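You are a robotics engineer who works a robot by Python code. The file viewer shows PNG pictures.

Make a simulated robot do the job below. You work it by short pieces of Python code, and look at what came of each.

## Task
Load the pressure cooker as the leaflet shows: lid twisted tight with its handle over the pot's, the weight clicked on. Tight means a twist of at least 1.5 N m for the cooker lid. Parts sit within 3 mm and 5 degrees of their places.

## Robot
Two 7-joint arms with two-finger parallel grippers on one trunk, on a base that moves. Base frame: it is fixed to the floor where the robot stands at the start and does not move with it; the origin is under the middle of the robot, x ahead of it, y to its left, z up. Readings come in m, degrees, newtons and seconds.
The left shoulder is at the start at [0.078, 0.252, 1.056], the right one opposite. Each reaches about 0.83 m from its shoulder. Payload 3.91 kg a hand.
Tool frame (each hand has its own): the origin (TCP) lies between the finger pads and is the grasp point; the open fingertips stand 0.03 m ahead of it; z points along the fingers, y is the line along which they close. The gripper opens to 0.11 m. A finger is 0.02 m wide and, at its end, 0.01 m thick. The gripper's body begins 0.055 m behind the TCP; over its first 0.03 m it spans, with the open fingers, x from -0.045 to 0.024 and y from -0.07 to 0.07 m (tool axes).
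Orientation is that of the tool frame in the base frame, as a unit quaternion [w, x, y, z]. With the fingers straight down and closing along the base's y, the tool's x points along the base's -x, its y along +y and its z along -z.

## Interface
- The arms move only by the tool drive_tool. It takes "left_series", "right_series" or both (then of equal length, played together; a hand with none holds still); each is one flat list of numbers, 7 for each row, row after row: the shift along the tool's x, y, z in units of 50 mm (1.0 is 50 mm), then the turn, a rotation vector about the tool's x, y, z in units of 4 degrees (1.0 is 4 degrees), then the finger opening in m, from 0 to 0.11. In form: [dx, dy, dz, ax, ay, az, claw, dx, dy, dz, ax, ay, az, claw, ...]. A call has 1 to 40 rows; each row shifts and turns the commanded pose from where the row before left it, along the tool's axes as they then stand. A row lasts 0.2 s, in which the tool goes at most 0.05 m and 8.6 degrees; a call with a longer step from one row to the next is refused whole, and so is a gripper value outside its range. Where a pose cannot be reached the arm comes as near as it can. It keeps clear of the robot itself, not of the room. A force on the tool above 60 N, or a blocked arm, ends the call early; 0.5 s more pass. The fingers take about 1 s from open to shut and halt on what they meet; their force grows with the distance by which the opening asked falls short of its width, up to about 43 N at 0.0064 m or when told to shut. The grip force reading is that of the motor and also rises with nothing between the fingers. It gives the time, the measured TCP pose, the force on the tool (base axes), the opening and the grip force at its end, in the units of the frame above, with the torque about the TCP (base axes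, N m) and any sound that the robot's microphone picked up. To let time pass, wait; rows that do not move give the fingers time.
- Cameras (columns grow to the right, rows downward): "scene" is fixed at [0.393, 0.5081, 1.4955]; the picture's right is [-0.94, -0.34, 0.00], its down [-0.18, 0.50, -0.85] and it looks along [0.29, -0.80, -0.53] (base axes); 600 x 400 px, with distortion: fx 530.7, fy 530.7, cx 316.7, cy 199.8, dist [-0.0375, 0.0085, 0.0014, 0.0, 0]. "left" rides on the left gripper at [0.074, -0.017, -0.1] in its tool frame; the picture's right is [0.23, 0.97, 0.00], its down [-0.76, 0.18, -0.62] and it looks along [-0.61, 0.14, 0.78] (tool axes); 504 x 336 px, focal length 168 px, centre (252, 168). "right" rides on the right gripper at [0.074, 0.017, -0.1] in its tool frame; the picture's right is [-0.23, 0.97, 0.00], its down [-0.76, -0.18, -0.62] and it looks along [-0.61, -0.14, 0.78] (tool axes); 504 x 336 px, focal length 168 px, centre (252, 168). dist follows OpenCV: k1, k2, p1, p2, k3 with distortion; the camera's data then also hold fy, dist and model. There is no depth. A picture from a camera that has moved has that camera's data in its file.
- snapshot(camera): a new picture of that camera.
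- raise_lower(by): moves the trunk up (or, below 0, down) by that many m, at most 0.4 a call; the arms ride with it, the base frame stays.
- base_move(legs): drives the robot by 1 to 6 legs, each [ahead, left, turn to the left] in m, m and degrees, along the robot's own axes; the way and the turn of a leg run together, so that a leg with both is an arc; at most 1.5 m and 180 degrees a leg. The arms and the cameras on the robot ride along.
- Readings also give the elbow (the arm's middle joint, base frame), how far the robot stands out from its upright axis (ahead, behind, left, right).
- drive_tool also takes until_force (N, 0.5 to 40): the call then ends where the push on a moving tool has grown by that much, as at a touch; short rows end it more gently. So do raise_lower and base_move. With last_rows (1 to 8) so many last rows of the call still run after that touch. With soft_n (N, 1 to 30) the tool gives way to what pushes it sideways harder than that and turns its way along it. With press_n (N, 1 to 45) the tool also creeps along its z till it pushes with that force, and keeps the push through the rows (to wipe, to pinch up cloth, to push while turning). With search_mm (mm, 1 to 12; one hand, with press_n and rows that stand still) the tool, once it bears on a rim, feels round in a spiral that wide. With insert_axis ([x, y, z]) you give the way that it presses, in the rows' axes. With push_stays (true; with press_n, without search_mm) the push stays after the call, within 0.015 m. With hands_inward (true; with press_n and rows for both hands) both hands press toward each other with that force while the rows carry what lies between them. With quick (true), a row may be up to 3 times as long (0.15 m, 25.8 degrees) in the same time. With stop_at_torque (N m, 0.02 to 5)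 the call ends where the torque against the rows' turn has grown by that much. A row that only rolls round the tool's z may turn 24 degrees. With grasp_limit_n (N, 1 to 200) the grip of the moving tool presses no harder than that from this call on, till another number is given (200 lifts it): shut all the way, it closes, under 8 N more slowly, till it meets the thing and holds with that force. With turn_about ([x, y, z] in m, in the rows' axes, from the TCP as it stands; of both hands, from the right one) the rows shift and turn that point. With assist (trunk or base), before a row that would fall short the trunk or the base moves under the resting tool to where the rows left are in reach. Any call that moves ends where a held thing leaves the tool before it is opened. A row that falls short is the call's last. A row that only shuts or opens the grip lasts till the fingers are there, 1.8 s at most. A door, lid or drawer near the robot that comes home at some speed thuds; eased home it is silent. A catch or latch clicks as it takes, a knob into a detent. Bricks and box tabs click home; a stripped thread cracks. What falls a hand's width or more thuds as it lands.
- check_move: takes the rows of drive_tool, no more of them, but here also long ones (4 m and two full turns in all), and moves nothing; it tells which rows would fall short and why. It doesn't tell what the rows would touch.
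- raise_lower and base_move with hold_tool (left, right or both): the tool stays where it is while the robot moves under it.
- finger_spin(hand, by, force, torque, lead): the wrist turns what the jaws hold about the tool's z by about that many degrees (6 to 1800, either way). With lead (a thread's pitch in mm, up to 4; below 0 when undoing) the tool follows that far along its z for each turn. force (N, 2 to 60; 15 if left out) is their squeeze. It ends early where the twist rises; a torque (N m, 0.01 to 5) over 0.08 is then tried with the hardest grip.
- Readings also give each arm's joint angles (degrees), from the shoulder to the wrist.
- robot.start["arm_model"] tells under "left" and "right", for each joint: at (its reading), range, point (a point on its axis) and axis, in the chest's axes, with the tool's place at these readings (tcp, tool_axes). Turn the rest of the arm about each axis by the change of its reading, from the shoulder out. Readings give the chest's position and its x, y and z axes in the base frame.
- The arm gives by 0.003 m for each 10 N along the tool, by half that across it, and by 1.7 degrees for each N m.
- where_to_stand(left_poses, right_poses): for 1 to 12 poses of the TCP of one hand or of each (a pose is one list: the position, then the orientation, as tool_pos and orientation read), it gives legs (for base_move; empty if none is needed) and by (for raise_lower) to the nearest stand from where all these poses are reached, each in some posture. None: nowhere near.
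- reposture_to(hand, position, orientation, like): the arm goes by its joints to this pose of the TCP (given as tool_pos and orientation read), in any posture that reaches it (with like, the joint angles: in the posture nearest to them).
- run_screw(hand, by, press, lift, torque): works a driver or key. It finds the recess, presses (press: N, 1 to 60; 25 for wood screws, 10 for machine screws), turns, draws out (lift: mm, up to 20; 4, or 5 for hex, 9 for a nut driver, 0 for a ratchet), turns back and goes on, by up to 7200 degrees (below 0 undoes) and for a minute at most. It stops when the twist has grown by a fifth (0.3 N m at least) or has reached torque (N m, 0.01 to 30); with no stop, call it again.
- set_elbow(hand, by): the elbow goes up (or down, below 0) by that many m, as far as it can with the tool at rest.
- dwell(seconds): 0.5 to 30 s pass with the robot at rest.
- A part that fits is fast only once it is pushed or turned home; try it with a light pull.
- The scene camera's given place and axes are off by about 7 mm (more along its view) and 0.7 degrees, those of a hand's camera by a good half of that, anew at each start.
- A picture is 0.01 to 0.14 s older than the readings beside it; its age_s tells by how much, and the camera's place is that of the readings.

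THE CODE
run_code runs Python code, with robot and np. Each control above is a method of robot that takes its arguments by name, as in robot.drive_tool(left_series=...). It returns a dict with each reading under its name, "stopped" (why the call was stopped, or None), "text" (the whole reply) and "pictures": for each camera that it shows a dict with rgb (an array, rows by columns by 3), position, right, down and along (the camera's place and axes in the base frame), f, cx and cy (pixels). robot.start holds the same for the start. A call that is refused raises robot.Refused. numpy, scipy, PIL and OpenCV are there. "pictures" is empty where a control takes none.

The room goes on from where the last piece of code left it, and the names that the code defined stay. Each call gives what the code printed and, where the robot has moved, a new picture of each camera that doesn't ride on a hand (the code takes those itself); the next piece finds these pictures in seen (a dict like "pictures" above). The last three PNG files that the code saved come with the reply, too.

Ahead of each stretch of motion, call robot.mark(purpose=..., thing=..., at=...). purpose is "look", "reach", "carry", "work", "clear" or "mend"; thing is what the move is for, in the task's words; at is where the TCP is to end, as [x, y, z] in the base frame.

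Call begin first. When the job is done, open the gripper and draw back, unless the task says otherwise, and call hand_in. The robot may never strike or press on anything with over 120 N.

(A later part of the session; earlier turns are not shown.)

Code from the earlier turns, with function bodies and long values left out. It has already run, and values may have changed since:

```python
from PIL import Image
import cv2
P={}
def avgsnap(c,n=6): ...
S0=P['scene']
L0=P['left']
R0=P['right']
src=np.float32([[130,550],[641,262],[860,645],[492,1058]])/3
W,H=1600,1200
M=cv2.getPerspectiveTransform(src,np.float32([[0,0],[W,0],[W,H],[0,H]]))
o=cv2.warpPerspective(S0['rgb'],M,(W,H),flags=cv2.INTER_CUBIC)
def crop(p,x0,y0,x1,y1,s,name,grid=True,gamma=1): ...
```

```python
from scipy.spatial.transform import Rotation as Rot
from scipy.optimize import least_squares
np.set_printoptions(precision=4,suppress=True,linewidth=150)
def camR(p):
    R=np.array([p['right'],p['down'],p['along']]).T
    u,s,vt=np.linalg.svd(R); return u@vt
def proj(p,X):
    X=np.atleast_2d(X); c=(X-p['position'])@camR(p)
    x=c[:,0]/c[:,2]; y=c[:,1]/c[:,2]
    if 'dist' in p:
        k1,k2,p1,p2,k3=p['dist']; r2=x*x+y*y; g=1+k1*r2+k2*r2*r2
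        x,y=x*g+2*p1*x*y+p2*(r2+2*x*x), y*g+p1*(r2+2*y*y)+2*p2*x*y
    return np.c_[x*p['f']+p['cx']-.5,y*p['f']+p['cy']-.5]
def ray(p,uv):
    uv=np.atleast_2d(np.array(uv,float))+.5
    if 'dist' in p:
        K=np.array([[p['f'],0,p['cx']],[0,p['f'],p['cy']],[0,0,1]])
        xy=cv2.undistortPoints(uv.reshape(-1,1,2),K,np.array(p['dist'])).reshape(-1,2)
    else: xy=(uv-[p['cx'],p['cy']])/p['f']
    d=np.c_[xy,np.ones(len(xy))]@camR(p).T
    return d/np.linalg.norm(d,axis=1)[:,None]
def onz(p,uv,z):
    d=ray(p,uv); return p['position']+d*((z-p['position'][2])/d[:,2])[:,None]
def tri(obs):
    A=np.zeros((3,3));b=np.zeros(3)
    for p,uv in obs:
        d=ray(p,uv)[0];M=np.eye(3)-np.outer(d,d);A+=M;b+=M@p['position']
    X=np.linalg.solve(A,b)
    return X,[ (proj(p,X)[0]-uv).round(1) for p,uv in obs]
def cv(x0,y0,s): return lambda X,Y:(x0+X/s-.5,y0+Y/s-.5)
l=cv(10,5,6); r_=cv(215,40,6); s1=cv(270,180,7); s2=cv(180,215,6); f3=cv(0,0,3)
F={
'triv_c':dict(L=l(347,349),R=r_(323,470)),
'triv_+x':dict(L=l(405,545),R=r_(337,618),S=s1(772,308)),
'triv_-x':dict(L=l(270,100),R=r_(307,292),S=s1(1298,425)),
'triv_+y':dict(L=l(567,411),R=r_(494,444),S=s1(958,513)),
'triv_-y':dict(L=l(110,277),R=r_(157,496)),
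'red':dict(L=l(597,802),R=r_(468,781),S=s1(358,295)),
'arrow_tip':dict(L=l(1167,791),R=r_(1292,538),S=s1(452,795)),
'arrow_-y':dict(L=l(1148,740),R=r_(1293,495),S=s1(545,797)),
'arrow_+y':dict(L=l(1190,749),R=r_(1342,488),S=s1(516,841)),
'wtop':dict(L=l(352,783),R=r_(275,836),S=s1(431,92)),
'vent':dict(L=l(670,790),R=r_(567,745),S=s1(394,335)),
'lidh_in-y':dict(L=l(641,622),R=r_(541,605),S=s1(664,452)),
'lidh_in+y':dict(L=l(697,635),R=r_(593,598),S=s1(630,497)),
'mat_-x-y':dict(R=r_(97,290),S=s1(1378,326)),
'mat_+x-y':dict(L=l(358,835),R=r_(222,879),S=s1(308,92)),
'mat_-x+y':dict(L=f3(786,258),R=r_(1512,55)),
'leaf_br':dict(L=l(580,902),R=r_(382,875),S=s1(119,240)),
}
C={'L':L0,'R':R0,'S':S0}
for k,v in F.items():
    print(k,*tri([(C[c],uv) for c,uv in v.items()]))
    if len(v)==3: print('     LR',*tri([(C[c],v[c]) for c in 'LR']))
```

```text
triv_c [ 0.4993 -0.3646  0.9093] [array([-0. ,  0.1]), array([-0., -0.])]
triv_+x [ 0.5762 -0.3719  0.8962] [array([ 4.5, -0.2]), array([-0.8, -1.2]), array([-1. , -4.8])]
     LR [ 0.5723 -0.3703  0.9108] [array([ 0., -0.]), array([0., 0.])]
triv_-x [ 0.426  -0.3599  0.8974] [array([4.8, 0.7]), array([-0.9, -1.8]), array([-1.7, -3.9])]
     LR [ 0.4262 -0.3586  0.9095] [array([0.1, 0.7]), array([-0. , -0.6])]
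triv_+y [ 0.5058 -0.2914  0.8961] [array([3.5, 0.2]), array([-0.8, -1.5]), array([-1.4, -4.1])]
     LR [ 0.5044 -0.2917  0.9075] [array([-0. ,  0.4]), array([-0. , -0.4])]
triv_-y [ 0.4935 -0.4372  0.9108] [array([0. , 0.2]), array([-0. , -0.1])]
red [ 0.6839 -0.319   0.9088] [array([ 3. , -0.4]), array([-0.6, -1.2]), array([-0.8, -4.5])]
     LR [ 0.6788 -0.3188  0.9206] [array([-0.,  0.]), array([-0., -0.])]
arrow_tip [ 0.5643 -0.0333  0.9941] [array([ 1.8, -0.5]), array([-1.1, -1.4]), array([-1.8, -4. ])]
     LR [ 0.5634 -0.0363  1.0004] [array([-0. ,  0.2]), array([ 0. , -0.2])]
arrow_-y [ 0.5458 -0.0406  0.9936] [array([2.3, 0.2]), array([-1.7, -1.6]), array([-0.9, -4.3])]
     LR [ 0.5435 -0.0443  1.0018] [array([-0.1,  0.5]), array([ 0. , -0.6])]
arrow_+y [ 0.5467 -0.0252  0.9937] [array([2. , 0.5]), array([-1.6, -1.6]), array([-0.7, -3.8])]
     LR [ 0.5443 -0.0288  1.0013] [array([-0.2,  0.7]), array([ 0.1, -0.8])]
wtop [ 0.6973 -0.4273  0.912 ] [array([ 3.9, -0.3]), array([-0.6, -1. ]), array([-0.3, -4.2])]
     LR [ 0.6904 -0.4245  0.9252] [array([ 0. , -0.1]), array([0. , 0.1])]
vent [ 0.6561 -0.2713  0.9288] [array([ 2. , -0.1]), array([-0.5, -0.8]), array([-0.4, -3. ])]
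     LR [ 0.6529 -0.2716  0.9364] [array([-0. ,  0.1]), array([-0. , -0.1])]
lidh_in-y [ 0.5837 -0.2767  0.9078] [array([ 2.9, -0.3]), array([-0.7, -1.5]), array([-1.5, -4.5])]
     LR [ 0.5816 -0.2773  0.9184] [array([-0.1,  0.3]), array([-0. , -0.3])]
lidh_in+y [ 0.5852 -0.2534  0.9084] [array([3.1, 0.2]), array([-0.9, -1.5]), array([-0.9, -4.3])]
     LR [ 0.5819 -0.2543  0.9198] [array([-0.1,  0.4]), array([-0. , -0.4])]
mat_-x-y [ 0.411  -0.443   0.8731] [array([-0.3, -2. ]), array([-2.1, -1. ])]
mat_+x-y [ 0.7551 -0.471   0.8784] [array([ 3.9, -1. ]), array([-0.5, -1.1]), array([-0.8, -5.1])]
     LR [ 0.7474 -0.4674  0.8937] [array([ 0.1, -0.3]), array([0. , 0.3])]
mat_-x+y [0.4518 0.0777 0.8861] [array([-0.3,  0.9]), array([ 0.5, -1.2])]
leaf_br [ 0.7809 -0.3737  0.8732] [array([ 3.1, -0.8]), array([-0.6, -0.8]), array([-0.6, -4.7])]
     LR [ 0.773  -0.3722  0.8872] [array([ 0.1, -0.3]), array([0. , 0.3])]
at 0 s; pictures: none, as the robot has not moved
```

```python
def corr(p,e):
    q=dict(p);R=camR(p);q['position']=p['position']+R@e[:3];R2=R@Rot.from_rotvec(e[3:]).as_matrix()
    q['right'],q['down'],q['along']=R2.T;return q
VIEW={'L':('left',L0),'R':('right',R0),'S':('scene',S0)}
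def bundle(F,extra=None,sig=.5,show=True):
    keys=list(F);X0=[tri([(VIEW[c][1],uv) for c,uv in F[k].items()])[0] for k in keys]
    cams=['left','right','scene']
    pr=np.r_[[.0025]*3,[np.radians(.25)]*3,[.0025]*3,[np.radians(.25)]*3,[.004,.004,.007],[np.radians(.45)]*3]
    def res(x):
        E={c:x[6*i:6*i+6] for i,c in enumerate(cams)}
        V={k:corr(p,E[c]) for k,(c,p) in VIEW.items()}
        o=[x[:18]/pr];X={k:x[18+3*i:21+3*i] for i,k in enumerate(keys)}
        for k in keys:
            for c,uv in F[k].items(): o.append((proj(V[c],X[k])[0]-uv)/sig)
        if extra:o.append(extra(X,V))
        return np.concatenate(o)
    s=least_squares(res,np.r_[np.zeros(18),np.ravel(X0)],x_scale=.003,loss='soft_l1',f_scale=2)
    x=s.x;E={c:x[6*i:6*i+6] for i,c in enumerate(cams)};X={k:x[18+3*i:21+3*i] for i,k in enumerate(keys)}
    V={k:corr(p,E[c]) for k,(c,p) in VIEW.items()}
    if show:
        for c in cams:print(c,E[c][:3]*1000,np.degrees(E[c][3:]))
        for k in keys:print(k,X[k],{c:tuple((proj(V[c],X[k])[0]-uv).round(1).tolist()) for c,uv in F[k].items()})
    return E,X,V
def ex(X,V):
    t=np.array([X[k][2] for k in X if k.startswith('triv')]);m=np.array([X[k][2] for k in X if k.startswith('mat')])
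    return np.r_[(t-t.mean())/.0005,(m-m.mean())/.0005]
E,X,V=bundle(F,ex)
def fitc(obs,x0,z=None):
    def res(x):
        zz=x[3] if z is None else z
        return np.concatenate([(np.linalg.norm(onz(p,uv,zz)[:,:2]-x[:2],axis=1)-x[2]) for p,uv in obs])
    s=least_squares(res,x0);return s.x,np.std(s.fun)
potL=[l(1100,838),l(1180,851),l(1250,890),l(1300,950),l(1323,1020),l(1310,1080)]
potR=[r_(1180,652),r_(1260,625),r_(1340,617),r_(1420,640),r_(1447,690),r_(1420,770),r_(1340,848)]
potS=[s2(142,345),s2(200,235),s2(350,135),s2(540,102),s2(720,140),s2(830,230),s2(861,310),s2(820,420),s2(680,515),s2(460,551),s2(270,505),s2(170,425)]
print('pot in',fitc([(V['L'],potL),(V['R'],potR),(V['S'],potS)],[.68,-.04,.09,1.0]))
potSo=[s2(97,350),s2(180,205),s2(340,113),s2(540,78),s2(720,110),s2(840,190),s2(850,440),s2(690,543),s2(460,584),s2(250,535),s2(130,440)]
potLo=[l(1100,822),l(1190,838),l(1270,885),l(1325,960),l(1345,1030),l(1330,1085)]
potRo=[r_(1150,640),r_(1350,590),r_(1440,612),r_(1483,680)]
print('pot out',fitc([(V['L'],potLo),(V['R'],potRo),(V['S'],potSo)],[.68,-.04,.09,1.0]))
panL=[l(722,440),l(750,365),l(810,328),l(880,318),l(970,338),l(1060,405),l(1120,495),l(1144,590),l(930,735),l(850,695),l(790,635)]
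panR=[r_(720,440),r_(760,335),r_(850,245),r_(950,195),r_(1040,181),r_(1120,205),r_(1166,290),r_(1090,480),r_(1000,555),r_(900,592)]
panS=[s1(447,740),s1(490,640),s1(600,565),s1(760,538),s1(940,567),s1(1080,650),s1(1150,780),s1(1110,890)]
print('pan',fitc([(V['L'],panL),(V['R'],panR),(V['S'],panS)],[.52,-.15,.08,.96]))
lidL=[l(600,538),l(510,555),l(458,630),l(475,730),l(540,820),l(640,895),l(720,925),l(915,755)]
lidR=[r_(520,535),r_(440,575),r_(375,650),r_(353,720),r_(390,810),r_(480,855),r_(590,848),r_(680,803)]
lidS=[s1(100,318),s1(230,257),s1(400,238),s1(560,262),s1(700,335),s1(765,420),s1(430,688)]
print('lid',fitc([(V['L'],lidL),(V['R'],lidR),(V['S'],lidS)],[.65,-.27,.1,.91]))
```

```text
left [0.9051 1.5976 1.951 ] [-0.0658  0.3099  0.2694]
right [-1.2005 -0.157  -1.7682] [ 0.0702  0.0139 -0.0646]
scene [2.1132 1.2335 5.1121] [ 0.6787 -0.2252  0.3514]
triv_c [ 0.5026 -0.3653  0.8994] {'L': (0.0, -0.2), 'R': (0.0, 0.2)}
triv_+x [ 0.5772 -0.3714  0.8993] {'L': (0.5, -0.2), 'R': (-0.1, -0.1), 'S': (0.0, -0.6)}
triv_-x [ 0.4278 -0.3595  0.8995] {'L': (-0.1, -0.1), 'R': (-0.1, -0.2), 'S': (-0.3, 0.2)}
triv_+y [ 0.507  -0.2906  0.8994] {'L': (-0.1, -0.0), 'R': (0.1, -0.1), 'S': (-0.1, -0.0)}
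triv_-y [ 0.4971 -0.4401  0.8994] {'L': (-0.0, -0.0), 'R': (0.0, 0.1)}
red [ 0.6845 -0.3183  0.9122] {'L': (0.0, 0.0), 'R': (-0.0, -0.1), 'S': (-0.0, -0.1)}
arrow_tip [ 0.5641 -0.0332  0.9981] {'L': (-0.3, -0.6), 'R': (0.2, 0.0), 'S': (-0.3, -0.0)}
arrow_-y [ 0.5461 -0.0398  0.9975] {'L': (0.4, 0.2), 'R': (-0.2, -0.0), 'S': (0.2, -0.1)}
arrow_+y [ 0.5471 -0.0246  0.9981] {'L': (0.1, 0.6), 'R': (-0.1, 0.1), 'S': (0.4, 0.1)}
wtop [ 0.6985 -0.4271  0.9149] {'L': (0.1, 0.3), 'R': (-0.1, 0.1), 'S': (0.3, 0.1)}
vent [ 0.6569 -0.2704  0.9329] {'L': (-1.0, 0.4), 'R': (0.3, 0.5), 'S': (0.2, 1.1)}
lidh_in-y [ 0.5843 -0.2758  0.9111] {'L': (-0.2, -0.3), 'R': (0.1, -0.4), 'S': (-0.4, -0.1)}
lidh_in+y [ 0.5861 -0.2528  0.9118] {'L': (0.1, 0.3), 'R': (-0.1, -0.2), 'S': (0.1, -0.0)}
mat_-x-y [ 0.4123 -0.4437  0.8816] {'R': (-0.1, 0.1), 'S': (0.1, 0.2)}
mat_+x-y [ 0.7557 -0.4705  0.8815] {'L': (0.3, -0.3), 'R': (-0.0, -0.2), 'S': (-0.1, -0.5)}
mat_-x+y [0.4529 0.0827 0.8815] {'L': (-0.2, 0.2), 'R': (0.1, -0.1)}
leaf_br [ 0.7814 -0.3731  0.8769] {'L': (0.2, -0.2), 'R': (-0.1, 0.2), 'S': (0.0, -0.1)}
pot in (array([ 0.6727, -0.0401,  0.0859,  1.0124]), np.float64(0.0021816080792417423))
pot out (array([ 0.6735, -0.041 ,  0.0963,  1.0121]), np.float64(0.001451946946902164))
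pan (array([ 0.5155, -0.1341,  0.0789,  0.9419]), np.float64(0.0008915027200190824))
lid (array([ 0.6587, -0.2699,  0.1043,  0.8995]), np.float64(0.001064567370623144))
at 0 s; pictures: none, as the robot has not moved
```

```python
print('lid mark',onz(V['L'],l(832,686),.902)); m=onz(V['L'],l(832,686),.902)[0,:2]-[.6587,-.2699];print(np.degrees(np.arctan2(m[1],m[0])),np.linalg.norm(m))
print('lid handle end',tri([(V['L'],l(610,205)),(V['R'],r_(580,240)),(V['S'],s1(1222,633))]))
print('pot handle end',tri([(V['L'],l(1213,482)),(V['R'],r_(1480,172)),(V['S'],s2(1403,618))]))
print('bail -y',tri([(V['L'],l(692,530)),(V['R'],r_(800,481)),(V['S'],s1(890,460))]))
print('bail +y',tri([(V['L'],l(1075,638)),(V['R'],r_(1180,425)),(V['S'],s1(718,760))]))
def line3(obs):
    N=[];D=[]
    for p,uv in obs:
        d=ray(p,uv);n=np.linalg.svd(d)[2][-1];N.append(n);D.append(n@p['position'])
    N=np.array(N);t=np.linalg.svd(N)[2][-1];return N,np.array(D),t
N,D,t=line3([(V['L'],[l(740,546),l(1040,628)]),(V['R'],[r_(830,478),r_(1150,430)]),(V['S'],[s1(870,490),s1(730,738)])])
print(t,np.linalg.lstsq(np.r_[N,[[0,1,0]]],np.r_[D,-.134],rcond=None)[0])
def Rz(a):return Rot.from_euler('z',a,degrees=True)
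DOWN=Rot.from_quat([0,1,0,0])
def ori(yaw,tilt=0,flip=False):
    R=Rz(yaw)*Rot.from_euler('y',-tilt,degrees=True)*DOWN
    return R*Rz(180) if flip else R
def wq(R): q=R.as_quat();return [q[3],q[0],q[1],q[2]]
def qR(q): return Rot.from_quat([q[1],q[2],q[3],q[0]])
def pose(p,R):return [float(v) for v in list(p)+wq(R)]
RP={'triv':pose([.503,-.365,.92],ori(-4.4)),'trivup':pose([.673,-.04,1.08],ori(-4.4)),'trivin':pose([.673,-.04,.925],ori(-4.4)),
'trivup45':pose([.673,-.04,1.08],ori(40)),
'pan':pose([.5155,-.134,.98],ori(85.6)),'panup':pose([.673,-.04,1.14],ori(85.6)),'panin':pose([.673,-.04,1.0],ori(85.6)),
'lid':pose([.54,-.26,.92],ori(-4.4)),'lidon':pose([.58,-.12,1.05],ori(40)),'w':pose([.698,-.427,.93],ori(0)),'won':pose([.673,-.04,1.11],ori(0))}
for k,v in RP.items(): print(k,robot.where_to_stand(right_poses=[v])['text'])
print(robot.where_to_stand(right_poses=list(RP.values()))['text'])
for nm,R in dict(h=ori(-4.4,90),hf=ori(-4.4,90,True),h60f=ori(-4.4,60,True),side=ori(-94.4,90,True)).items():
    print(nm,robot.where_to_stand(left_poses=[pose([.46,-.024,.988],R)])['text'])
```

```text
lid mark [[ 0.6019 -0.2038  0.902 ]]
130.6437289167072 0.08717858743330736
lid handle end (array([ 0.4325, -0.2544,  0.9045]), [array([-0.8,  0.2]), array([0.2, 0. ]), array([0.3, 0.8])])
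pot handle end (array([ 0.4504, -0.025 ,  0.9949]), [array([-0.2, -0.1]), array([0.1, 0.3]), array([0.2, 0.3])])
bail -y (array([ 0.5105, -0.1995,  0.9806]), [array([1.2, 0.3]), array([-0.4, -0.2]), array([ 0.2, -1.1])])
bail +y (array([ 0.5186, -0.0736,  0.9844]), [array([-1. ,  0.2]), array([0.6, 0.3]), array([0.4, 1.6])])
[-0.141  -0.9764  0.1637] [ 0.5173 -0.134   0.9776]
triv legs: []
by: 0.0
trivup legs: [[0.075, 0.075, 0.0], [0.0, 0.0, 15.0]]
by: 0.0
trivin legs: [[0.075, 0.0, 0.0], [0.0, 0.0, 15.0]]
by: 0.0
trivup45 legs: [[0.075, 0.075, 0.0], [0.0, 0.0, 15.0]]
by: 0.0
pan legs: []
by: 0.0
panup legs: [[0.075, 0.0, 0.0], [0.0, 0.0, 30.0]]
by: 0.0
panin legs: [[0.075, 0.0, 0.0], [0.0, 0.0, 15.0]]
by: 0.0
lid legs: []
by: 0.0
lidon legs: [[0.075, 0.0, 0.0]]
by: 0.0
w legs: [[0.15, -0.075, 0.0]]
by: 0.0
won legs: [[0.075, 0.075, 0.0], [0.0, 0.0, 15.0]]
by: 0.1
legs: [[0.075, 0.0, 0.0], [0.0, 0.0, 30.0]]
by: 0.0
h legs: []
by: 0.0
hf legs: []
by: 0.0
h60f legs: []
by: 0.0
side legs: []
by: 0.0
at 0 s; pictures: scene
```

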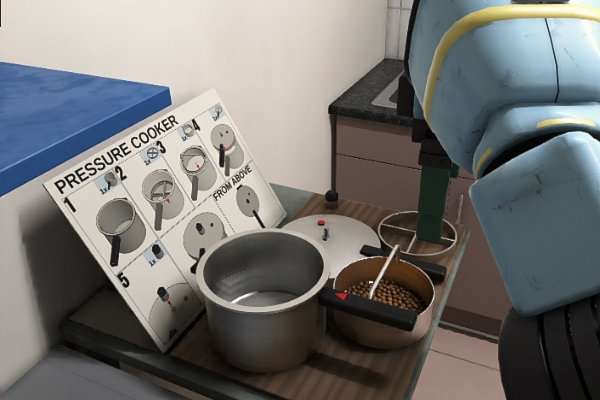

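```python
def ortho(p,z,x0,x1,y0,y1,res,name=None,step=.1,gamma=1):
    xs=np.arange(x1,x0,-res);ys=np.arange(y1,y0,-res)
    G=np.stack(np.meshgrid(xs,ys,indexing='ij'),-1).reshape(-1,2);Pw=np.c_[G,np.full(len(G),z)]
    uv=proj(p,Pw);uv[((Pw-p['position'])@p['along'])<=0.01]=-10
    uv=uv.reshape(len(xs),len(ys),2).astype(np.float32)
    a=cv2.remap((255*(p['rgb']/255.)**gamma).astype(np.uint8),uv[...,0],uv[...,1],cv2.INTER_CUBIC).copy()
    if step:
      for x in np.arange(np.ceil(x0/step)*step,x1,step):
        Y=int(round((x1-x)/res));cv2.putText(a,f'{x:.2f}',(0,Y),0,.4,(255,255,0),1)
        for y in np.arange(np.ceil(y0/step)*step,y1,step):
            Xp=int(round((y1-y)/res));cv2.circle(a,(Xp,Y),1,(0,255,255),-1);cv2.putText(a,f'{y:.2f}',(Xp-15,12),0,.4,(255,255,0),1)
    if name:Image.fromarray(a).save(name)
    return a
Image.fromarray(np.vstack([ortho(V[k],0,-.2,1.0,-1,1,.002) for k in 'LR'])).save('a.png')
print('washer',tri([(V['L'],f3(822,229)),(V['R'],f3(1405,97))]), onz(V['L'],[f3(783,158)],0),onz(V['R'],[f3(1000,103),f3(957,168),f3(738,203)],0.02),onz(V['L'],[f3(525,120),f3(742,197)],0.02))
AM=robot.start['arm_model']
def fk(h,q,full=False):
    m=AM[h];R=np.eye(3);t=np.zeros(3);pts=[]
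    for i in range(7):
        a=np.array(m['axis'][i]);a/=np.linalg.norm(a);p=np.array(m['point'][i])
        pts.append(R@p+t)
        Ri=cv2.Rodrigues(a*np.radians(q[i]-m['at'][i]))[0]
        t=R@(p-Ri@p)+t;R=R@Ri
    o=R@np.array(m['tcp'])+t,R@np.array(m['tool_axes']).T
    return (*o,np.array(pts)) if full else o
CP0=np.array(robot.start['chest position']);CA0=np.array(robot.start['chest axes']).T
for h in AM:
    p,R=fk(h,AM[h]['at']);print(CP0+CA0@p,'\n',CA0@R)
    print(fk(h,[0]*7,True))
```

```text
washer (array([0.4306, 0.1137, 0.8364]), [array([-0.,  0.]), array([ 0., -0.])]) [[0.4346 0.1197 0.    ]] [[ 0.4346  0.1147  0.02  ]
 [ 0.5286  0.0312  0.02  ]
 [ 0.4844 -0.4488  0.02  ]] [[ 0.4929 -0.427   0.02  ]
 [ 0.5256  0.0465  0.02  ]]
[0.4284 0.0466 1.2536] 
 [[-1.     -0.0004 -0.0001]
 [-0.0004  1.     -0.0004]
 [ 0.0001 -0.0005 -1.    ]]
(array([ 0.0202,  0.252 , -0.83  ]), array([[-1.    , -0.0001, -0.    ],
       [-0.0001,  1.    ,  0.0001],
       [ 0.    ,  0.    , -1.    ]]), array([[ 0.02  ,  0.182 ,  0.    ],
       [ 0.02  ,  0.252 ,  0.    ],
       [ 0.02  ,  0.252 , -0.0999],
       [ 0.0501,  0.252 , -0.3328],
       [ 0.0201,  0.252 , -0.4311],
       [ 0.0202,  0.252 , -0.64  ],
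       [ 0.0202,  0.252 , -0.6949]]))
[ 0.3965 -0.3852  1.2292] 
 [[-1.     -0.0001  0.001 ]
 [-0.0002  1.     -0.0002]
 [-0.001  -0.0002 -1.    ]]
(array([ 0.0201, -0.252 , -0.83  ]), array([[-1.    ,  0.    , -0.0001],
       [-0.0001,  1.    ,  0.    ],
       [ 0.0001,  0.0001, -1.    ]]), array([[ 0.02  , -0.182 ,  0.    ],
       [ 0.02  , -0.252 ,  0.    ],
       [ 0.02  , -0.2519, -0.0998],
       [ 0.05  , -0.252 , -0.3329],
       [ 0.0201, -0.252 , -0.4311],
       [ 0.02  , -0.252 , -0.64  ],
       [ 0.0201, -0.252 , -0.695 ]]))
at 0 s; pictures: a.png
```

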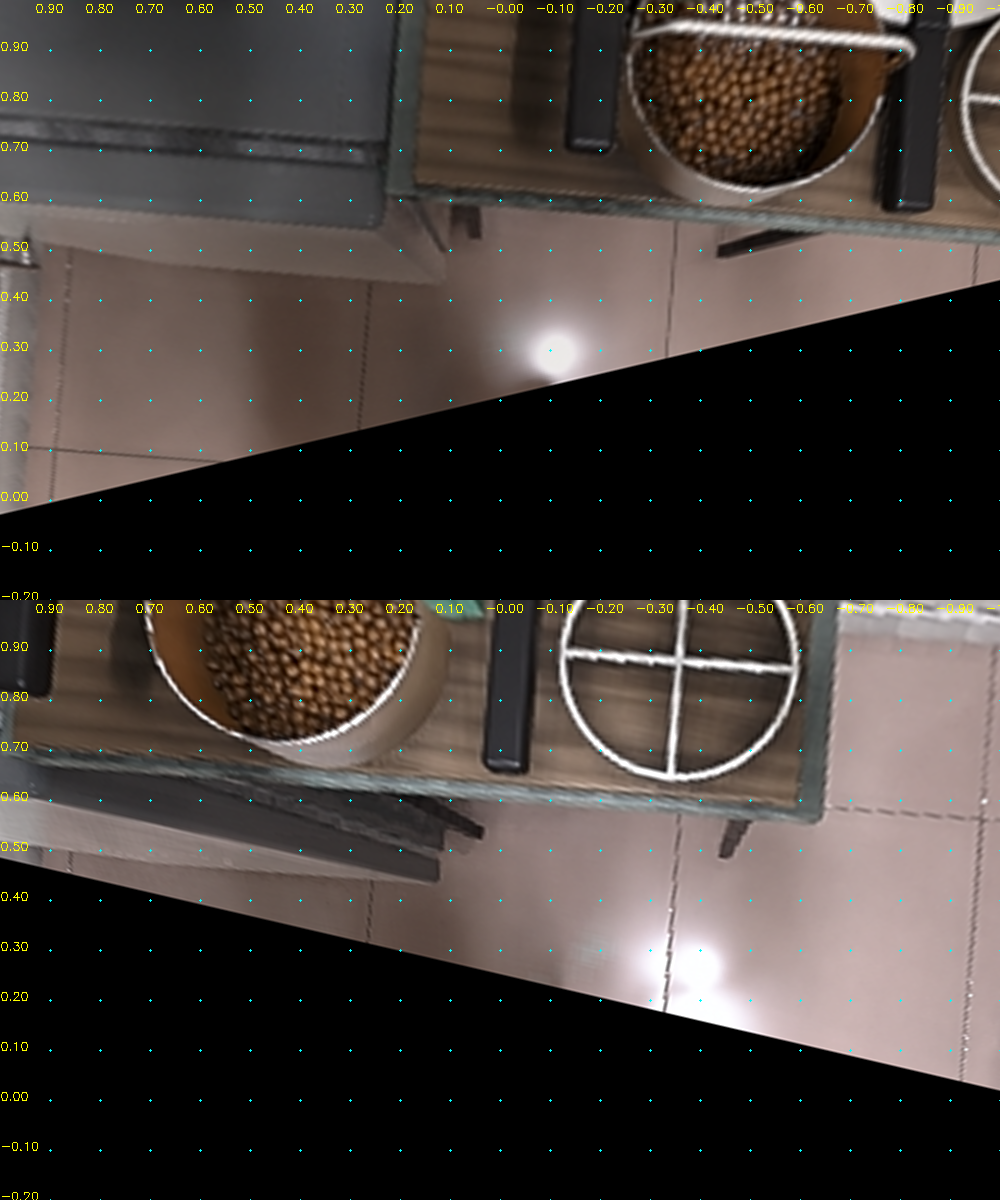

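```python
print('table back',onz(V['L'],[l(445,1085)],.879),onz(V['S'],[f3(812,548),f3(205,955),f3(310,868)],.879), 'wall foot',onz(V['R'],[f3(560,418),f3(700,402)],0))
for t in (.45,.5,.55,.6,.65): print('shelf',V['S']['position']+t*ray(V['S'],(170,87))[0])
# gripper body from its own camera
def toolpts(p,st,h,uv,x):
    R=qR(st[h+'_orientation']).as_matrix();o=(p['position']-st[h+'_tool_pos'])@R;d=ray(p,uv)@R
    return o+d*((x-o[0])/d[:,0])[:,None]
print(toolpts(R0,robot.start,'right',[f3(360,655),f3(1165,533),f3(272,795),f3(1295,688),f3(130,1000),f3(1510,990)],.024))
def chest(dx,dy,hd):
    R=Rz(hd).as_matrix();return np.array([dx,dy,0])+R@CP0,R@CA0
def ik(h,p,R,q0,ch,w=.0005):
    cp,ca=ch;pc=ca.T@(np.array(p)-cp);Rc=ca.T@R.as_matrix();rg=np.array(AM[h]['range']);q0=np.clip(q0,rg[:,0]+1.1,rg[:,1]-1.1)
    def res(q):
        a,b=fk(h,q);return np.r_[(a-pc)*10,Rot.from_matrix(b@Rc.T).as_rotvec()*2,(q-q0)*w]
    s=least_squares(res,q0,bounds=(rg[:,0]+1,rg[:,1]-1));pts=fk(h,s.x,True)[2]@ca.T+cp
    return s.x,np.linalg.norm(s.fun[:3])/10,pts[3]
for b in [(.1,0,0),(.11,.03,0),(.1,0,8)]:
    ch=chest(*b);q=np.array(AM['right']['at']);print(b)
    for k,v in RP.items():
        q,e,el=ik('right',v[:3],qR(v[3:]),q,ch);print('  ',k,q.round(0),round(e,4),el.round(2))
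    q=np.array(AM['left']['at'])
    for R in [ori(-45,30),ori(-94.4,55)]:
        q,e,el=ik('left',[.51,.03,1.03],R,q,ch);print('   left',q.round(0),round(e,4),el.round(2))
    q=np.array(AM['left']['at'])
    for R in [Rot.from_euler('x',-30,degrees=True)*DOWN,Rz(-4.4)*Rot.from_euler('x',-60,degrees=True)*DOWN]:
        q,e,el=ik('left',[.51,.03,1.03],R,q,ch);print('   left roll',q.round(0),round(e,4),el.round(2))
```

```text
table back [[ 0.9575 -0.5001  0.879 ]] [[ 0.8695 -0.4846  0.879 ]
 [ 0.9992  0.0419  0.879 ]
 [ 0.9921 -0.0374  0.879 ]] wall foot [[ 0.9035 -1.1039  0.    ]
 [ 0.9478 -0.6826  0.    ]]
shelf [0.6432 0.1583 1.35  ]
shelf [0.6711 0.12   1.3342]
shelf [0.699  0.0816 1.3185]
shelf [0.7269 0.0432 1.3027]
shelf [0.7548 0.0048 1.287 ]
[[ 0.024  -0.0581 -0.0552]
 [ 0.024   0.0539 -0.056 ]
 [ 0.024  -0.0561 -0.0753]
 [ 0.024   0.0526 -0.0762]
 [ 0.024  -0.0559 -0.093 ]
 [ 0.024   0.0496 -0.0954]]
(0.1, 0, 0)
   triv [  7. 115.  24. 125. 107. -75.  48.] 0.0 [ 0.27 -0.55  1.18]
   trivup [-34. 146.  90.  96. 109. -81.  68.] 0.0739 [ 0.45 -0.41  1.17]
   trivin [-51. 146.  90. 101.  94. -76.  71.] 0.0635 [ 0.47 -0.41  1.09]
   trivup45 [-34. 146.  90.  96. 109. -81.  24.] 0.0739 [ 0.45 -0.41  1.17]
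   pan [-37. 142.  87. 119. 109. -91.  -4.] 0.0 [ 0.44 -0.43  1.16]
   panup [-28. 146.  90.  93. 114. -83. -23.] 0.0819 [ 0.43 -0.41  1.2 ]
   panin [-43. 146.  90.  99. 102. -78. -20.] 0.0667 [ 0.46 -0.41  1.13]
   lid [-39. 122.  78. 121. 100. -88.  67.] 0.0 [ 0.37 -0.52  1.11]
   lidon [-33. 146.  90. 102. 113. -96.  30.] 0.0114 [ 0.44 -0.41  1.18]
   w [-43. 128.  77.  72.  99. -92.  19.] 0.0 [ 0.4  -0.5   1.11]
   won [-31. 146.  90.  95. 112. -82.  63.] 0.0776 [ 0.44 -0.41  1.19]
   left [ 145.   32.  -85.  128.  -88.   73. -125.] 0.0 [0.45 0.4  1.17]
   left [ 100.   33.  -44.  130.  -90.   75. -171.] 0.0234 [0.45 0.41 0.96]
   left roll [143.  36. -88. 118. -65.  65. -98.] 0.0 [0.44 0.42 1.16]
   left roll [ 124.   48.  -79.  123.  -59.   44. -117.] 0.0 [0.42 0.48 1.07]
(0.11, 0.03, 0)
   triv [ 13. 107.  21. 125. 104. -81.  44.] 0.0 [ 0.25 -0.54  1.15]
   trivup [-33. 146.  90.  95. 110. -86.  67.] 0.0579 [ 0.45 -0.38  1.18]
   trivin [-51. 146.  90. 100.  95. -80.  70.] 0.0464 [ 0.48 -0.38  1.09]
   trivup45 [-33. 146.  90.  95. 110. -86.  23.] 0.0579 [ 0.45 -0.38  1.18]
   pan [-37. 136.  88. 123. 109. -92.  -6.] 0.0 [ 0.43 -0.43  1.15]
   panup [-27. 146.  90.  91. 115. -88. -25.] 0.0665 [ 0.44 -0.38  1.2 ]
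   panin [-42. 146.  90.  98. 103. -83. -21.] 0.0501 [ 0.47 -0.38  1.13]
   lid [-40. 116.  80. 123.  99. -90.  63.] 0.0001 [ 0.36 -0.51  1.1 ]
   lidon [ -34.  144.   92.  103.  112. -101.   30.] 0.0 [ 0.45 -0.39  1.17]
   w [-45. 124.  81.  72.  96. -93.  16.] 0.0 [ 0.39 -0.48  1.1 ]
   won [-30. 146.  90.  93. 112. -87.  62.] 0.0619 [ 0.45 -0.38  1.19]
   left [ 146.   27.  -85.  126.  -89.   73. -121.] 0.0 [0.47 0.4  1.18]
   left [ 109.   34.  -56.  130.  -90.   64. -171.] 0.0173 [0.47 0.45 1.  ]
   left roll [143.  31. -87. 117. -66.  64. -93.] 0.0001 [0.47 0.43 1.16]
   left roll [ 125.   43.  -79.  124.  -65.   41. -110.] 0.0 [0.45 0.49 1.07]
(0.1, 0, 8)
   triv [  13.   86.   32.  131.   96. -102.   52.] 0.0001 [ 0.28 -0.57  1.04]
   trivup [-33. 146.  90.  90. 110. -93.  71.] 0.0369 [ 0.5  -0.36  1.18]
   trivin [-50. 146.  90.  96.  95. -87.  75.] 0.0237 [ 0.52 -0.36  1.09]
   trivup45 [-33. 146.  90.  90. 110. -93.  27.] 0.0369 [ 0.5  -0.36  1.18]
   pan [-38. 131.  90. 127. 109. -94.   1.] 0.0 [ 0.47 -0.44  1.14]
   panup [-27. 146.  90.  87. 114. -95. -21.] 0.0465 [ 0.48 -0.36  1.2 ]
   panin [-42. 146.  90.  94. 103. -90. -17.] 0.0281 [ 0.51 -0.36  1.14]
   lid [-42. 108.  83. 128.  99. -93.  69.] 0.0001 [ 0.38 -0.52  1.09]
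   lidon [ -35.  138.   94.  107.  112. -103.   37.] 0.0 [ 0.48 -0.4   1.16]
   w [-45. 113.  83.  81.  94. -96.  22.] 0.0 [ 0.4  -0.51  1.09]
   won [-30. 146.  90.  89. 112. -94.  66.] 0.0413 [ 0.49 -0.36  1.19]
   left [ 144.   23.  -85.  121.  -88.   71. -131.] 0.0 [0.42 0.4  1.18]
   left [ 114.   31.  -63.  126.  -90.   59. -171.] 0.027 [0.42 0.45 1.03]
   left roll [ 141.   26.  -86.  110.  -64.   66. -103.] 0.0 [0.42 0.42 1.16]
   left roll [ 121.   36.  -76.  115.  -59.   47. -120.] 0.0 [0.4  0.47 1.06]
at 0 s; pictures: none, as the robot has not moved
```

```python
QN=np.array([135,40,-80,100,110,-85,30.])
for b in [(.11,.02,0),(.11,0,8),(.10,-.02,12)]:
    ch=chest(*b);print(b)
    for k,v in RP.items():
        q,e,el=ik('right',v[:3],qR(v[3:]),QN,ch);print('  ',k,q.round(0),round(e,4),el.round(2))
    qt,e,el=ik('right',[.49,-.365,1.06],ori(-4.4),QN,ch);print(qt)
    for s in np.linspace(0,1,7):
        q=np.array(AM['right']['at'])*(1-s)+qt*s;p,R,pts=fk('right',q,True)
        print('     ',ch[0]+ch[1]@p,(ch[1]@R)[:,2],ch[0]+ch[1]@pts[3])
```

```text
(0.11, 0.02, 0)
   triv [130.  81. -87. 126.  97. -97.  49.] 0.0 [ 0.27 -0.56  1.07]
   trivup [ 146.   13.  -90.   68.  110. -103.   62.] 0.0 [ 0.49 -0.28  1.19]
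   trivin [133.  17. -95.  81. 100. -89.  68.] 0.0 [ 0.51 -0.3   1.11]
   trivup45 [ 144.   13.  -87.   68.  107. -105.   18.] 0.0001 [ 0.49 -0.28  1.18]
   pan [135.  42. -83. 122. 107. -98.  -3.] 0.0 [ 0.45 -0.43  1.12]
   panup [ 148.    8.  -82.   58.  107. -112.  -31.] 0.0001 [ 0.49 -0.25  1.2 ]
   panin [136.  16. -88.  77. 102. -99. -23.] 0.0001 [ 0.51 -0.29  1.14]
   lid [132.  62. -91. 123.  98. -94.  65.] 0.0 [ 0.37 -0.51  1.09]
   lidon [ 144.   34.  -85.  102.  111. -102.   32.] 0.0 [ 0.46 -0.39  1.16]
   w [132.  56. -94.  73.  94. -95.  17.] 0.0 [ 0.4  -0.49  1.09]
   won [ 149.   11.  -89.   63.  111. -106.   56.] 0.0 [ 0.49 -0.27  1.2 ]
[ 153.4301   75.7828  -88.0644  117.6955  112.9236 -114.       51.3758]
      [ 0.5065 -0.3652  1.2292] [ 0.001  -0.0002 -1.    ] [ 0.2436 -0.4641  1.2908]
      [ 0.4493 -0.4548  1.2066] [ 0.056   0.0673 -0.9961] [ 0.1704 -0.5059  1.2482]
      [ 0.4169 -0.4995  1.1507] [ 0.0748  0.1844 -0.98  ] [ 0.1355 -0.538   1.1822]
      [ 0.4207 -0.4974  1.0916] [ 0.0553  0.2857 -0.9567] [ 0.1436 -0.5583  1.1179]
      [ 0.4477 -0.4602  1.0551] [ 0.0081  0.3069 -0.9517] [ 0.1851 -0.5661  1.0782]
      [ 0.4755 -0.4086  1.0474] [-0.0247  0.2106 -0.9772] [ 0.2392 -0.5621  1.077 ]
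      [ 0.49  -0.365  1.06 ] [ 0.0001  0.0002 -1.    ] [ 0.2816 -0.5479  1.1143]
(0.11, 0, 8)
   triv [129.  94. -85. 133.  97. -99.  52.] 0.0 [ 0.28 -0.57  1.06]
   trivup [ 147.   22.  -91.   77.  111. -103.   69.] 0.0 [ 0.52 -0.3   1.19]
   trivin [133.  27. -95.  90. 100. -90.  75.] 0.0 [ 0.54 -0.32  1.11]
   trivup45 [ 145.   22.  -87.   77.  108. -105.   26.] 0.0 [ 0.53 -0.3   1.18]
   pan [136.  49. -82. 129. 108. -98.   4.] 0.0 [ 0.48 -0.44  1.12]
   panup [ 148.   18.  -82.   68.  108. -113.  -23.] 0.0001 [ 0.52 -0.28  1.2 ]
   panin [137.  25. -87.  85. 102. -99. -16.] 0.0 [ 0.54 -0.31  1.13]
   lid [131.  73. -89. 130.  98. -95.  71.] 0.0 [ 0.39 -0.53  1.08]
   lidon [ 144.   42.  -84.  109.  112. -103.   38.] 0.0 [ 0.49 -0.4   1.16]
   w [132.  69. -91.  84.  92. -97.  23.] 0.0 [ 0.41 -0.52  1.08]
   won [ 150.   21.  -90.   73.  112. -106.   63.] 0.0 [ 0.52 -0.29  1.2 ]
[ 169.       86.4054  -99.9322  125.107   115.0945 -114.       57.0107]
      [ 0.5562 -0.3263  1.2292] [ 0.001  -0.0001 -1.    ] [ 0.3096 -0.4608  1.2908]
      [ 0.502  -0.4225  1.2127] [ 0.0544  0.0455 -0.9974] [ 0.2319 -0.5084  1.2545]
      [ 0.465  -0.4741  1.1595] [ 0.0659  0.1545 -0.9858] [ 0.1899 -0.5443  1.1897]
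      [ 0.4593 -0.4763  1.0992] [ 0.0458  0.2583 -0.9649] [ 0.1901 -0.5657  1.122 ]
      [ 0.4745 -0.4419  1.0591] [ 0.0087  0.2904 -0.9568] [ 0.2235 -0.5731  1.0755]
      [ 0.4908 -0.3943  1.0463] [-0.0064  0.2166 -0.9762] [ 0.27   -0.57    1.0648]
      [ 0.4959 -0.3567  1.0522] [ 0.0365  0.0452 -0.9983] [ 0.3054 -0.5612  1.0895]
(0.1, -0.02, 12)
   triv [129.  97. -84. 135.  98. -99.  55.] 0.0 [ 0.29 -0.58  1.06]
   trivup [ 147.   25.  -91.   78.  110. -104.   71.] 0.0 [ 0.53 -0.3   1.19]
   trivin [133.  29. -95.  90.  99. -90.  76.] 0.0 [ 0.55 -0.32  1.11]
   trivup45 [ 145.   25.  -87.   78.  108. -106.   28.] 0.0 [ 0.54 -0.3   1.18]
   pan [136.  51. -82. 129. 108. -99.   7.] 0.0 [ 0.5  -0.44  1.11]
   panup [ 148.   21.  -82.   68.  107. -114.  -21.] 0.0001 [ 0.53 -0.28  1.2 ]
   panin [ 137.   28.  -88.   86.  102. -100.  -15.] 0.0 [ 0.55 -0.32  1.13]
   lid [131.  75. -88. 132.  98. -96.  74.] 0.0 [ 0.4  -0.53  1.07]
   lidon [ 145.   44.  -85.  110.  112. -104.   41.] 0.0 [ 0.51 -0.41  1.16]
   w [131.  74. -90.  87.  92. -98.  25.] 0.0 [ 0.41 -0.53  1.07]
   won [ 150.   23.  -90.   73.  111. -107.   65.] 0.0 [ 0.53 -0.29  1.2 ]
[  60.8452  110.0782   -0.0841  125.9482  122.2302 -101.7609   50.6524]
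      [ 0.5679 -0.3144  1.2292] [ 0.001  0.    -1.   ] [ 0.3313 -0.4658  1.2908]
      [ 0.5544 -0.3398  1.2066] [ 0.0062 -0.017  -0.9998] [ 0.3117 -0.4874  1.2774]
      [ 0.5409 -0.359   1.1802] [ 0.0059 -0.0251 -0.9996] [ 0.295  -0.5071  1.2605]
      [ 0.5276 -0.3714  1.1511] [ 0.003  -0.0258 -0.9996] [ 0.2817 -0.5247  1.2407]
      [ 0.5147 -0.3764  1.1206] [-0.0001 -0.0206 -0.9997] [ 0.2722 -0.5399  1.2187]
      [ 0.5023 -0.3742  1.0898] [-0.0014 -0.0113 -0.9999] [ 0.2669 -0.5526  1.1953]
      [ 0.4899 -0.3652  1.0599] [ 0.0006  0.0007 -1.    ] [ 0.2658 -0.5626  1.1713]
at 0 s; pictures: none, as the robot has not moved
```

```python
from scipy.spatial.transform import Slerp
ST=dict(robot.start)
def upd(r,hands=('left','right')):
    global ST
    ST={**ST,**r}
    print('t',r.get('t'),'stopped',r.get('stopped'))
    for h in hands:
        R=qR(ST[h+'_orientation']).as_matrix()
        print(' ',h,ST[h+'_tool_pos'],'z',R[:,2],'yaw %.1f'%np.degrees(np.arctan2(-R[1,0],-R[0,0])),'F',ST[h+'_contact_force'],'T',ST[h+'_ft_torque'],'w',ST[h+'_gripper_width'],ST[h+'_grasp_force'],'q',ST[h+'_joint angles'])
    for k in r:
        if k not in robot.start: print('  ',k,r[k])
    return r
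robot.mark(purpose='reach',thing='trivet',at=[.513,-.385,1.228])
r=upd(robot.base_move(legs=[[.115,0,0]]));print(r['text'])
L1=avgsnap('left',3);R1=avgsnap('right',3)
crop(L1,0,0,504,336,3,'a.png',False);crop(R1,200,0,504,190,5,'b.png')
```

```text
t 1.8 stopped None
  left [0.5445, 0.0476, 1.2545] z [ 0.  0. -1.] yaw -0.0 F [0.0, -0.8, -0.4] T [0.01, 0.02, 0.0] w 0.11 0.0 q [168.2, 11.6, -86.4, 69.0, -49.5, 115.2, -111.6]
  right [0.5127, -0.3831, 1.2293] z [ 0.004  0.    -1.   ] yaw -0.0 F [-0.2, -0.4, -0.5] T [0.01, 0.0, -0.01] w 0.1099 0.0 q [24.7, 132.9, 37.7, 88.4, 135.2, -110.6, 24.9]
t: 1.8
left_tool_pos: [0.5445, 0.0476, 1.2545]
left_orientation: [0.0, 0.0, 1.0, 0.0]
left_contact_force: [0.0, -0.8, -0.4]
left_ft_torque: [0.01, 0.02, 0.0]
left_gripper_width: 0.11
left_grasp_force: 0.0
left_joint angles: [168.2, 11.6, -86.4, 69.0, -49.5, 115.2, -111.6]
left_elbow: [0.4222, 0.2898, 1.2946]
right_tool_pos: [0.5127, -0.3831, 1.2293]
right_orientation: [0.002, 0.0, 1.0, 0.0]
right_contact_force: [-0.2, -0.4, -0.5]
right_ft_torque: [0.01, 0.0, -0.01]
right_gripper_width: 0.1099
right_grasp_force: 0.0
right_joint angles: [24.7, 132.9, 37.7, 88.4, 135.2, -110.6, 24.9]
right_elbow: [0.2482, -0.4842, 1.2911]
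trunk travel left (down, up): [-0.319, 0.195]
robot x, y, heading: [0.1145, -0.0004, -0.0]
stands out: [0.477, 0.313, 0.358, 0.562]
chest position: [0.175, 0.0, 1.0662]
chest axes: [[0.8428, 0.0, -0.5383], [0.0, 1.0, 0.0], [0.5383, 0.0, 0.8428]]
left noise 6.201044093196734
right noise 4.196567035530896
at 2 s; pictures: scene, a.png, b.png
```

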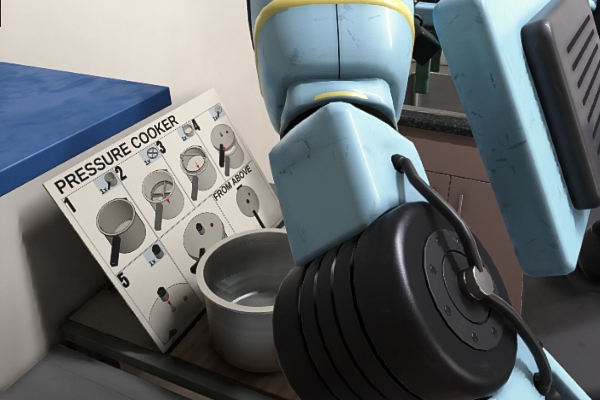

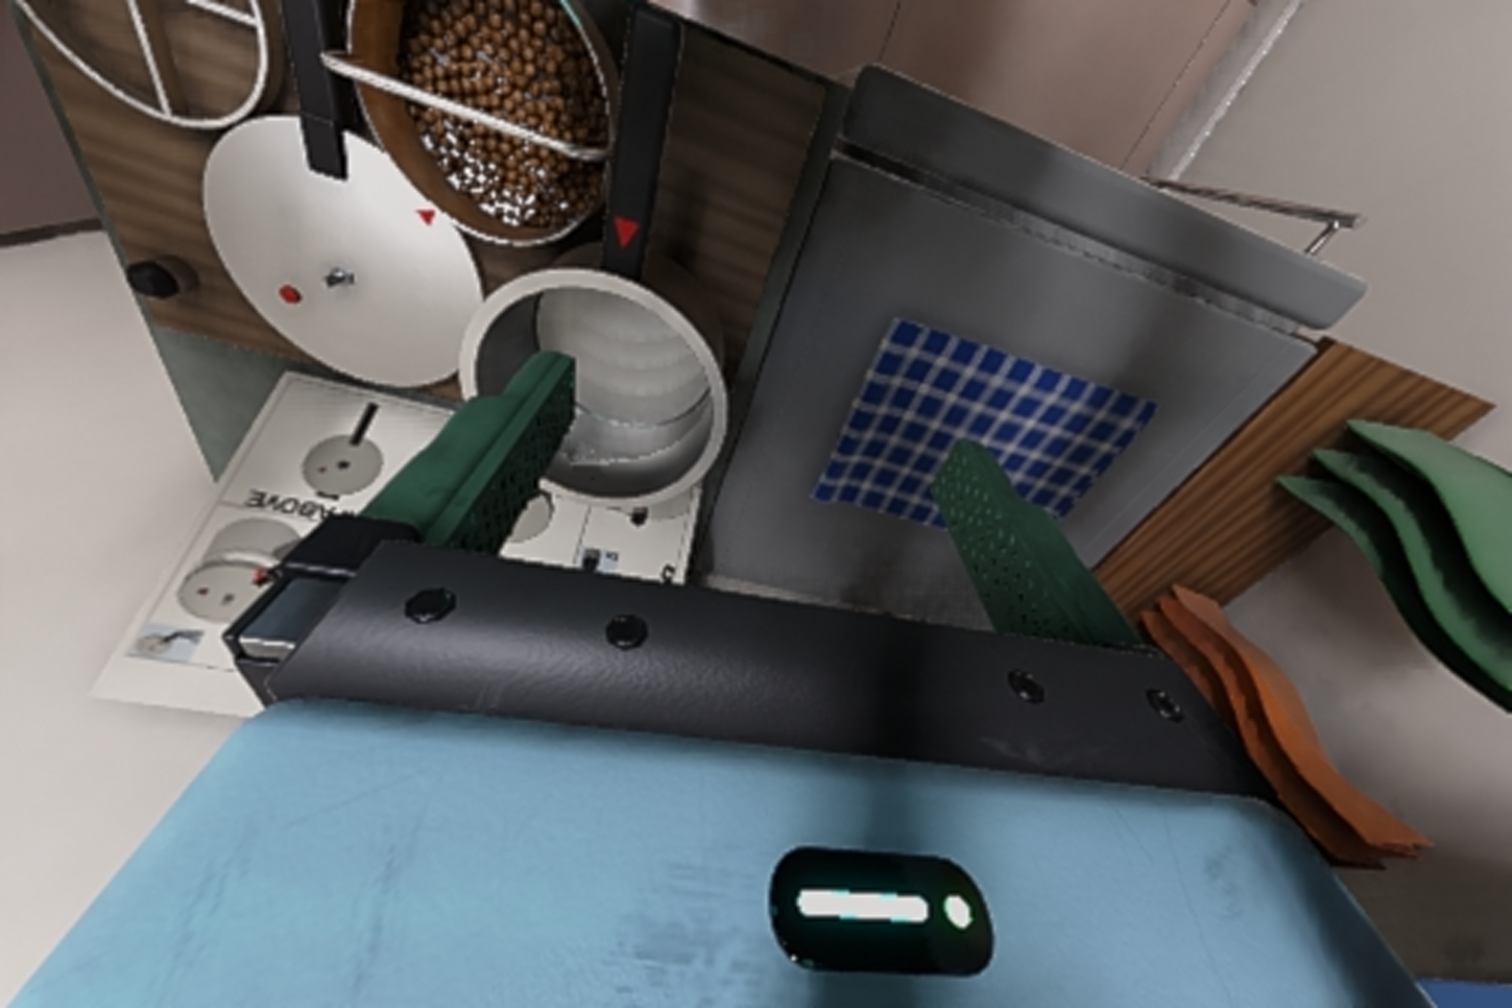

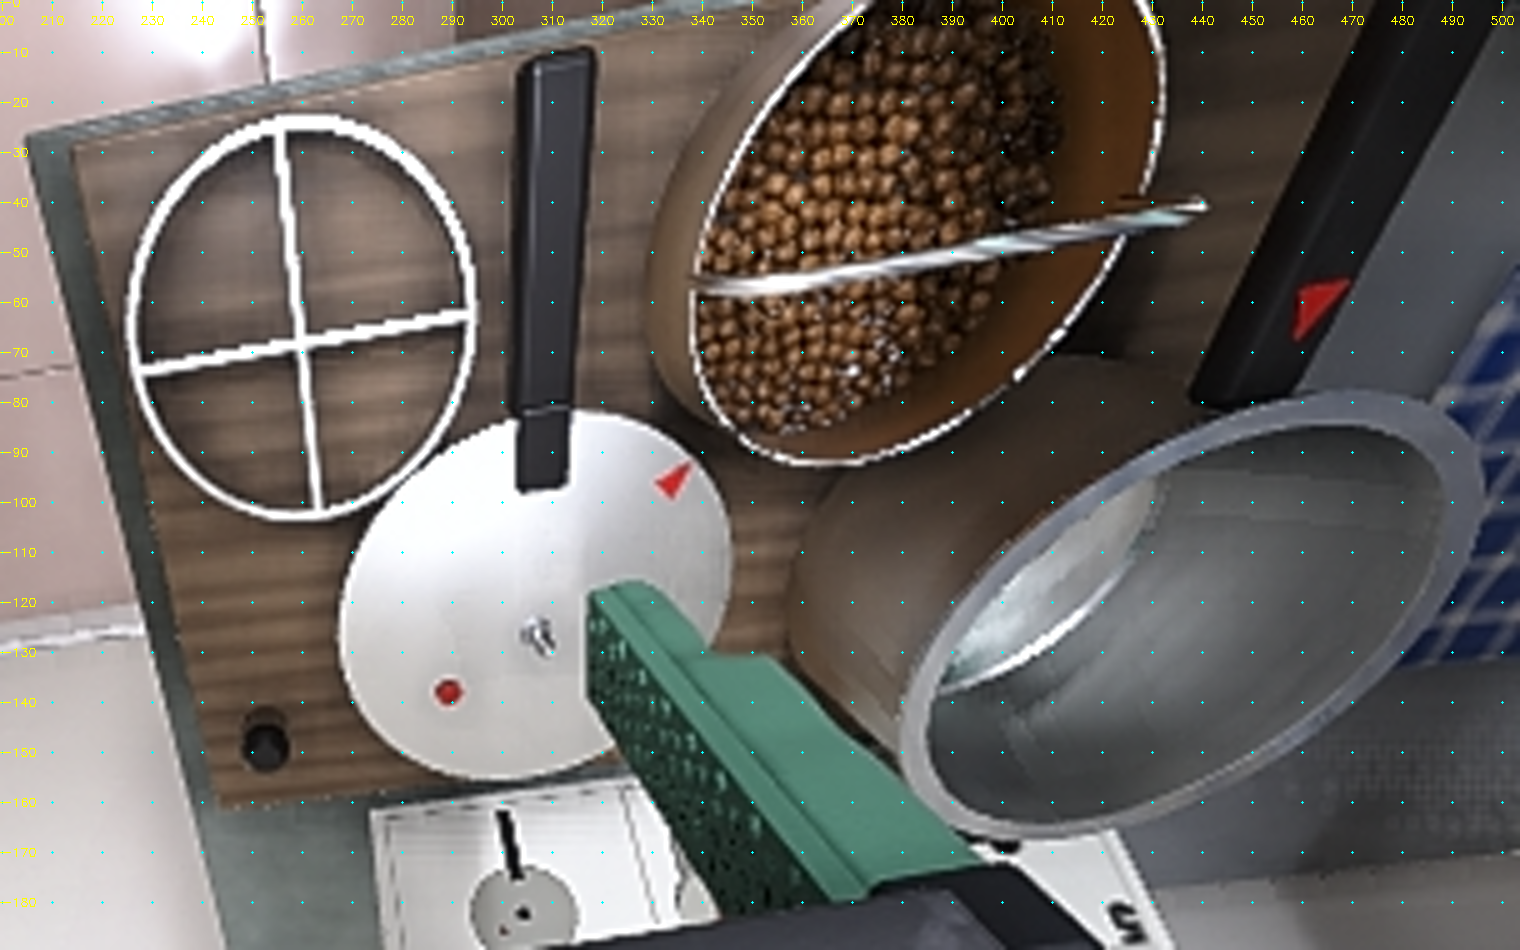

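```python
L1=avgsnap('left',4);R1=avgsnap('right',4)
VIEW['L1']=('left',L1);VIEW['R1']=('right',R1)
crop(L1,0,0,260,190,6,'a.png');crop(R1,200,0,504,190,5,'b.png')
CH=(np.array(ST['chest position']),np.array(ST['chest axes']).T)
# shelf front edge: plane from scene, ray from left
d=ray(V['S'],[(170,87),(0,171)]);n=np.cross(d[0],d[1]);p=corr(L1,E['left']);dd=ray(p,f3(1470,984))[0]
Xs=p['position']+dd*(n@(V['S']['position']-p['position']))/(n@dd);print('shelf edge',Xs,onz(V['S'],(170,87),Xs[2]))
from scipy.interpolate import PchipInterpolator
def cur(h):return np.array(ST[h+'_tool_pos']),qR(ST[h+'_orientation'])
GR={'left':.11,'right':.11}
def path(h,wps,v=.2,w=35,n=None,blend=.03,ease=True):
    """wps: (pos,Rot,grip); returns list of poses along a blended path"""
    p0,R0_=cur(h);Ps=[p0]+[np.array(a[0],float) for a in wps];Rs=[R0_]+[a[1] for a in wps];Gs=[GR[h]]+[a[2] for a in wps]
    T=[0]
    for i in range(len(wps)):T.append(T[-1]+max(np.linalg.norm(Ps[i+1]-Ps[i])/v,np.degrees((Rs[i].inv()*Rs[i+1]).magnitude())/w,1e-3))
    T=np.array(T);Ps=np.array(Ps);sl=Slerp(T,Rot.concatenate(Rs))
    if n is None:n=max(2,int(np.ceil(T[-1]/.2))+(2 if ease else 0))
    wt=np.ones(n)
    if ease and n>=4:wt[[0,-1]]=.35;wt[[1,-2]]=.75
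    ts=np.minimum(np.cumsum(wt)/wt.sum()*T[-1],T[-1]);out=[]
    for t in ts:
        b=min(blend/v,t,T[-1]-t);tt=np.linspace(t-b,t+b,9)
        out.append((np.array([np.interp(tt,T,Ps[:,k]).mean() for k in range(3)]),sl(t),float(np.interp(t,T,Gs))))
    return out
def rows(h,ps):
    p,R=cur(h);o=[]
    for q,Q,g in ps:
        o+=list(R.inv().apply(q-p)/.05)+list(np.degrees((R.inv()*Q).as_rotvec())/4)+[g];p,R=q,Q
    return [float(x) for x in o]
def play(h,ps,**kw):
    r=robot.drive_tool(**{h+'_series':rows(h,ps)},**kw);GR[h]=ps[-1][2];return upd(r,[h])
def chk(h,ps):print(robot.check_move(**{h+'_series':rows(h,ps)})['text'])
def Rx(a):return Rot.from_euler('x',a,degrees=True)
RL=Rz(10)*Rx(-60)*DOWN
pl=path('left',[([.52,.14,1.0],RL,0.0)],v=.2);print(len(pl));chk('left',pl)
print(ik('left',[.52,.14,1.0],RL,np.array(ST['left_joint angles']),CH))
qt,e,el=ik('right',[.50,-.365,1.04],ori(-4.4),QN,CH);print(qt,e,el)
```

```text
left noise 1.1432979782228285
right noise 2.9713953009671483
shelf edge [0.7698 0.5303 1.3025] [[0.7273 0.0426 1.3025]]
11
every row is in reach
(array([ 136.2479,   71.8346,  -96.8186,  133.9448,  -55.4199,   35.9417, -121.8832]), np.float64(6.482319989463672e-05), array([0.3211, 0.559 , 1.0832]))
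[ 143.5163   74.1758  -80.2206  120.2011  111.2188 -112.3974   55.1683] 2.732190987658584e-05 [ 0.3014 -0.5642  1.1029]
at 2 s; pictures: scene, a.png, b.png
```

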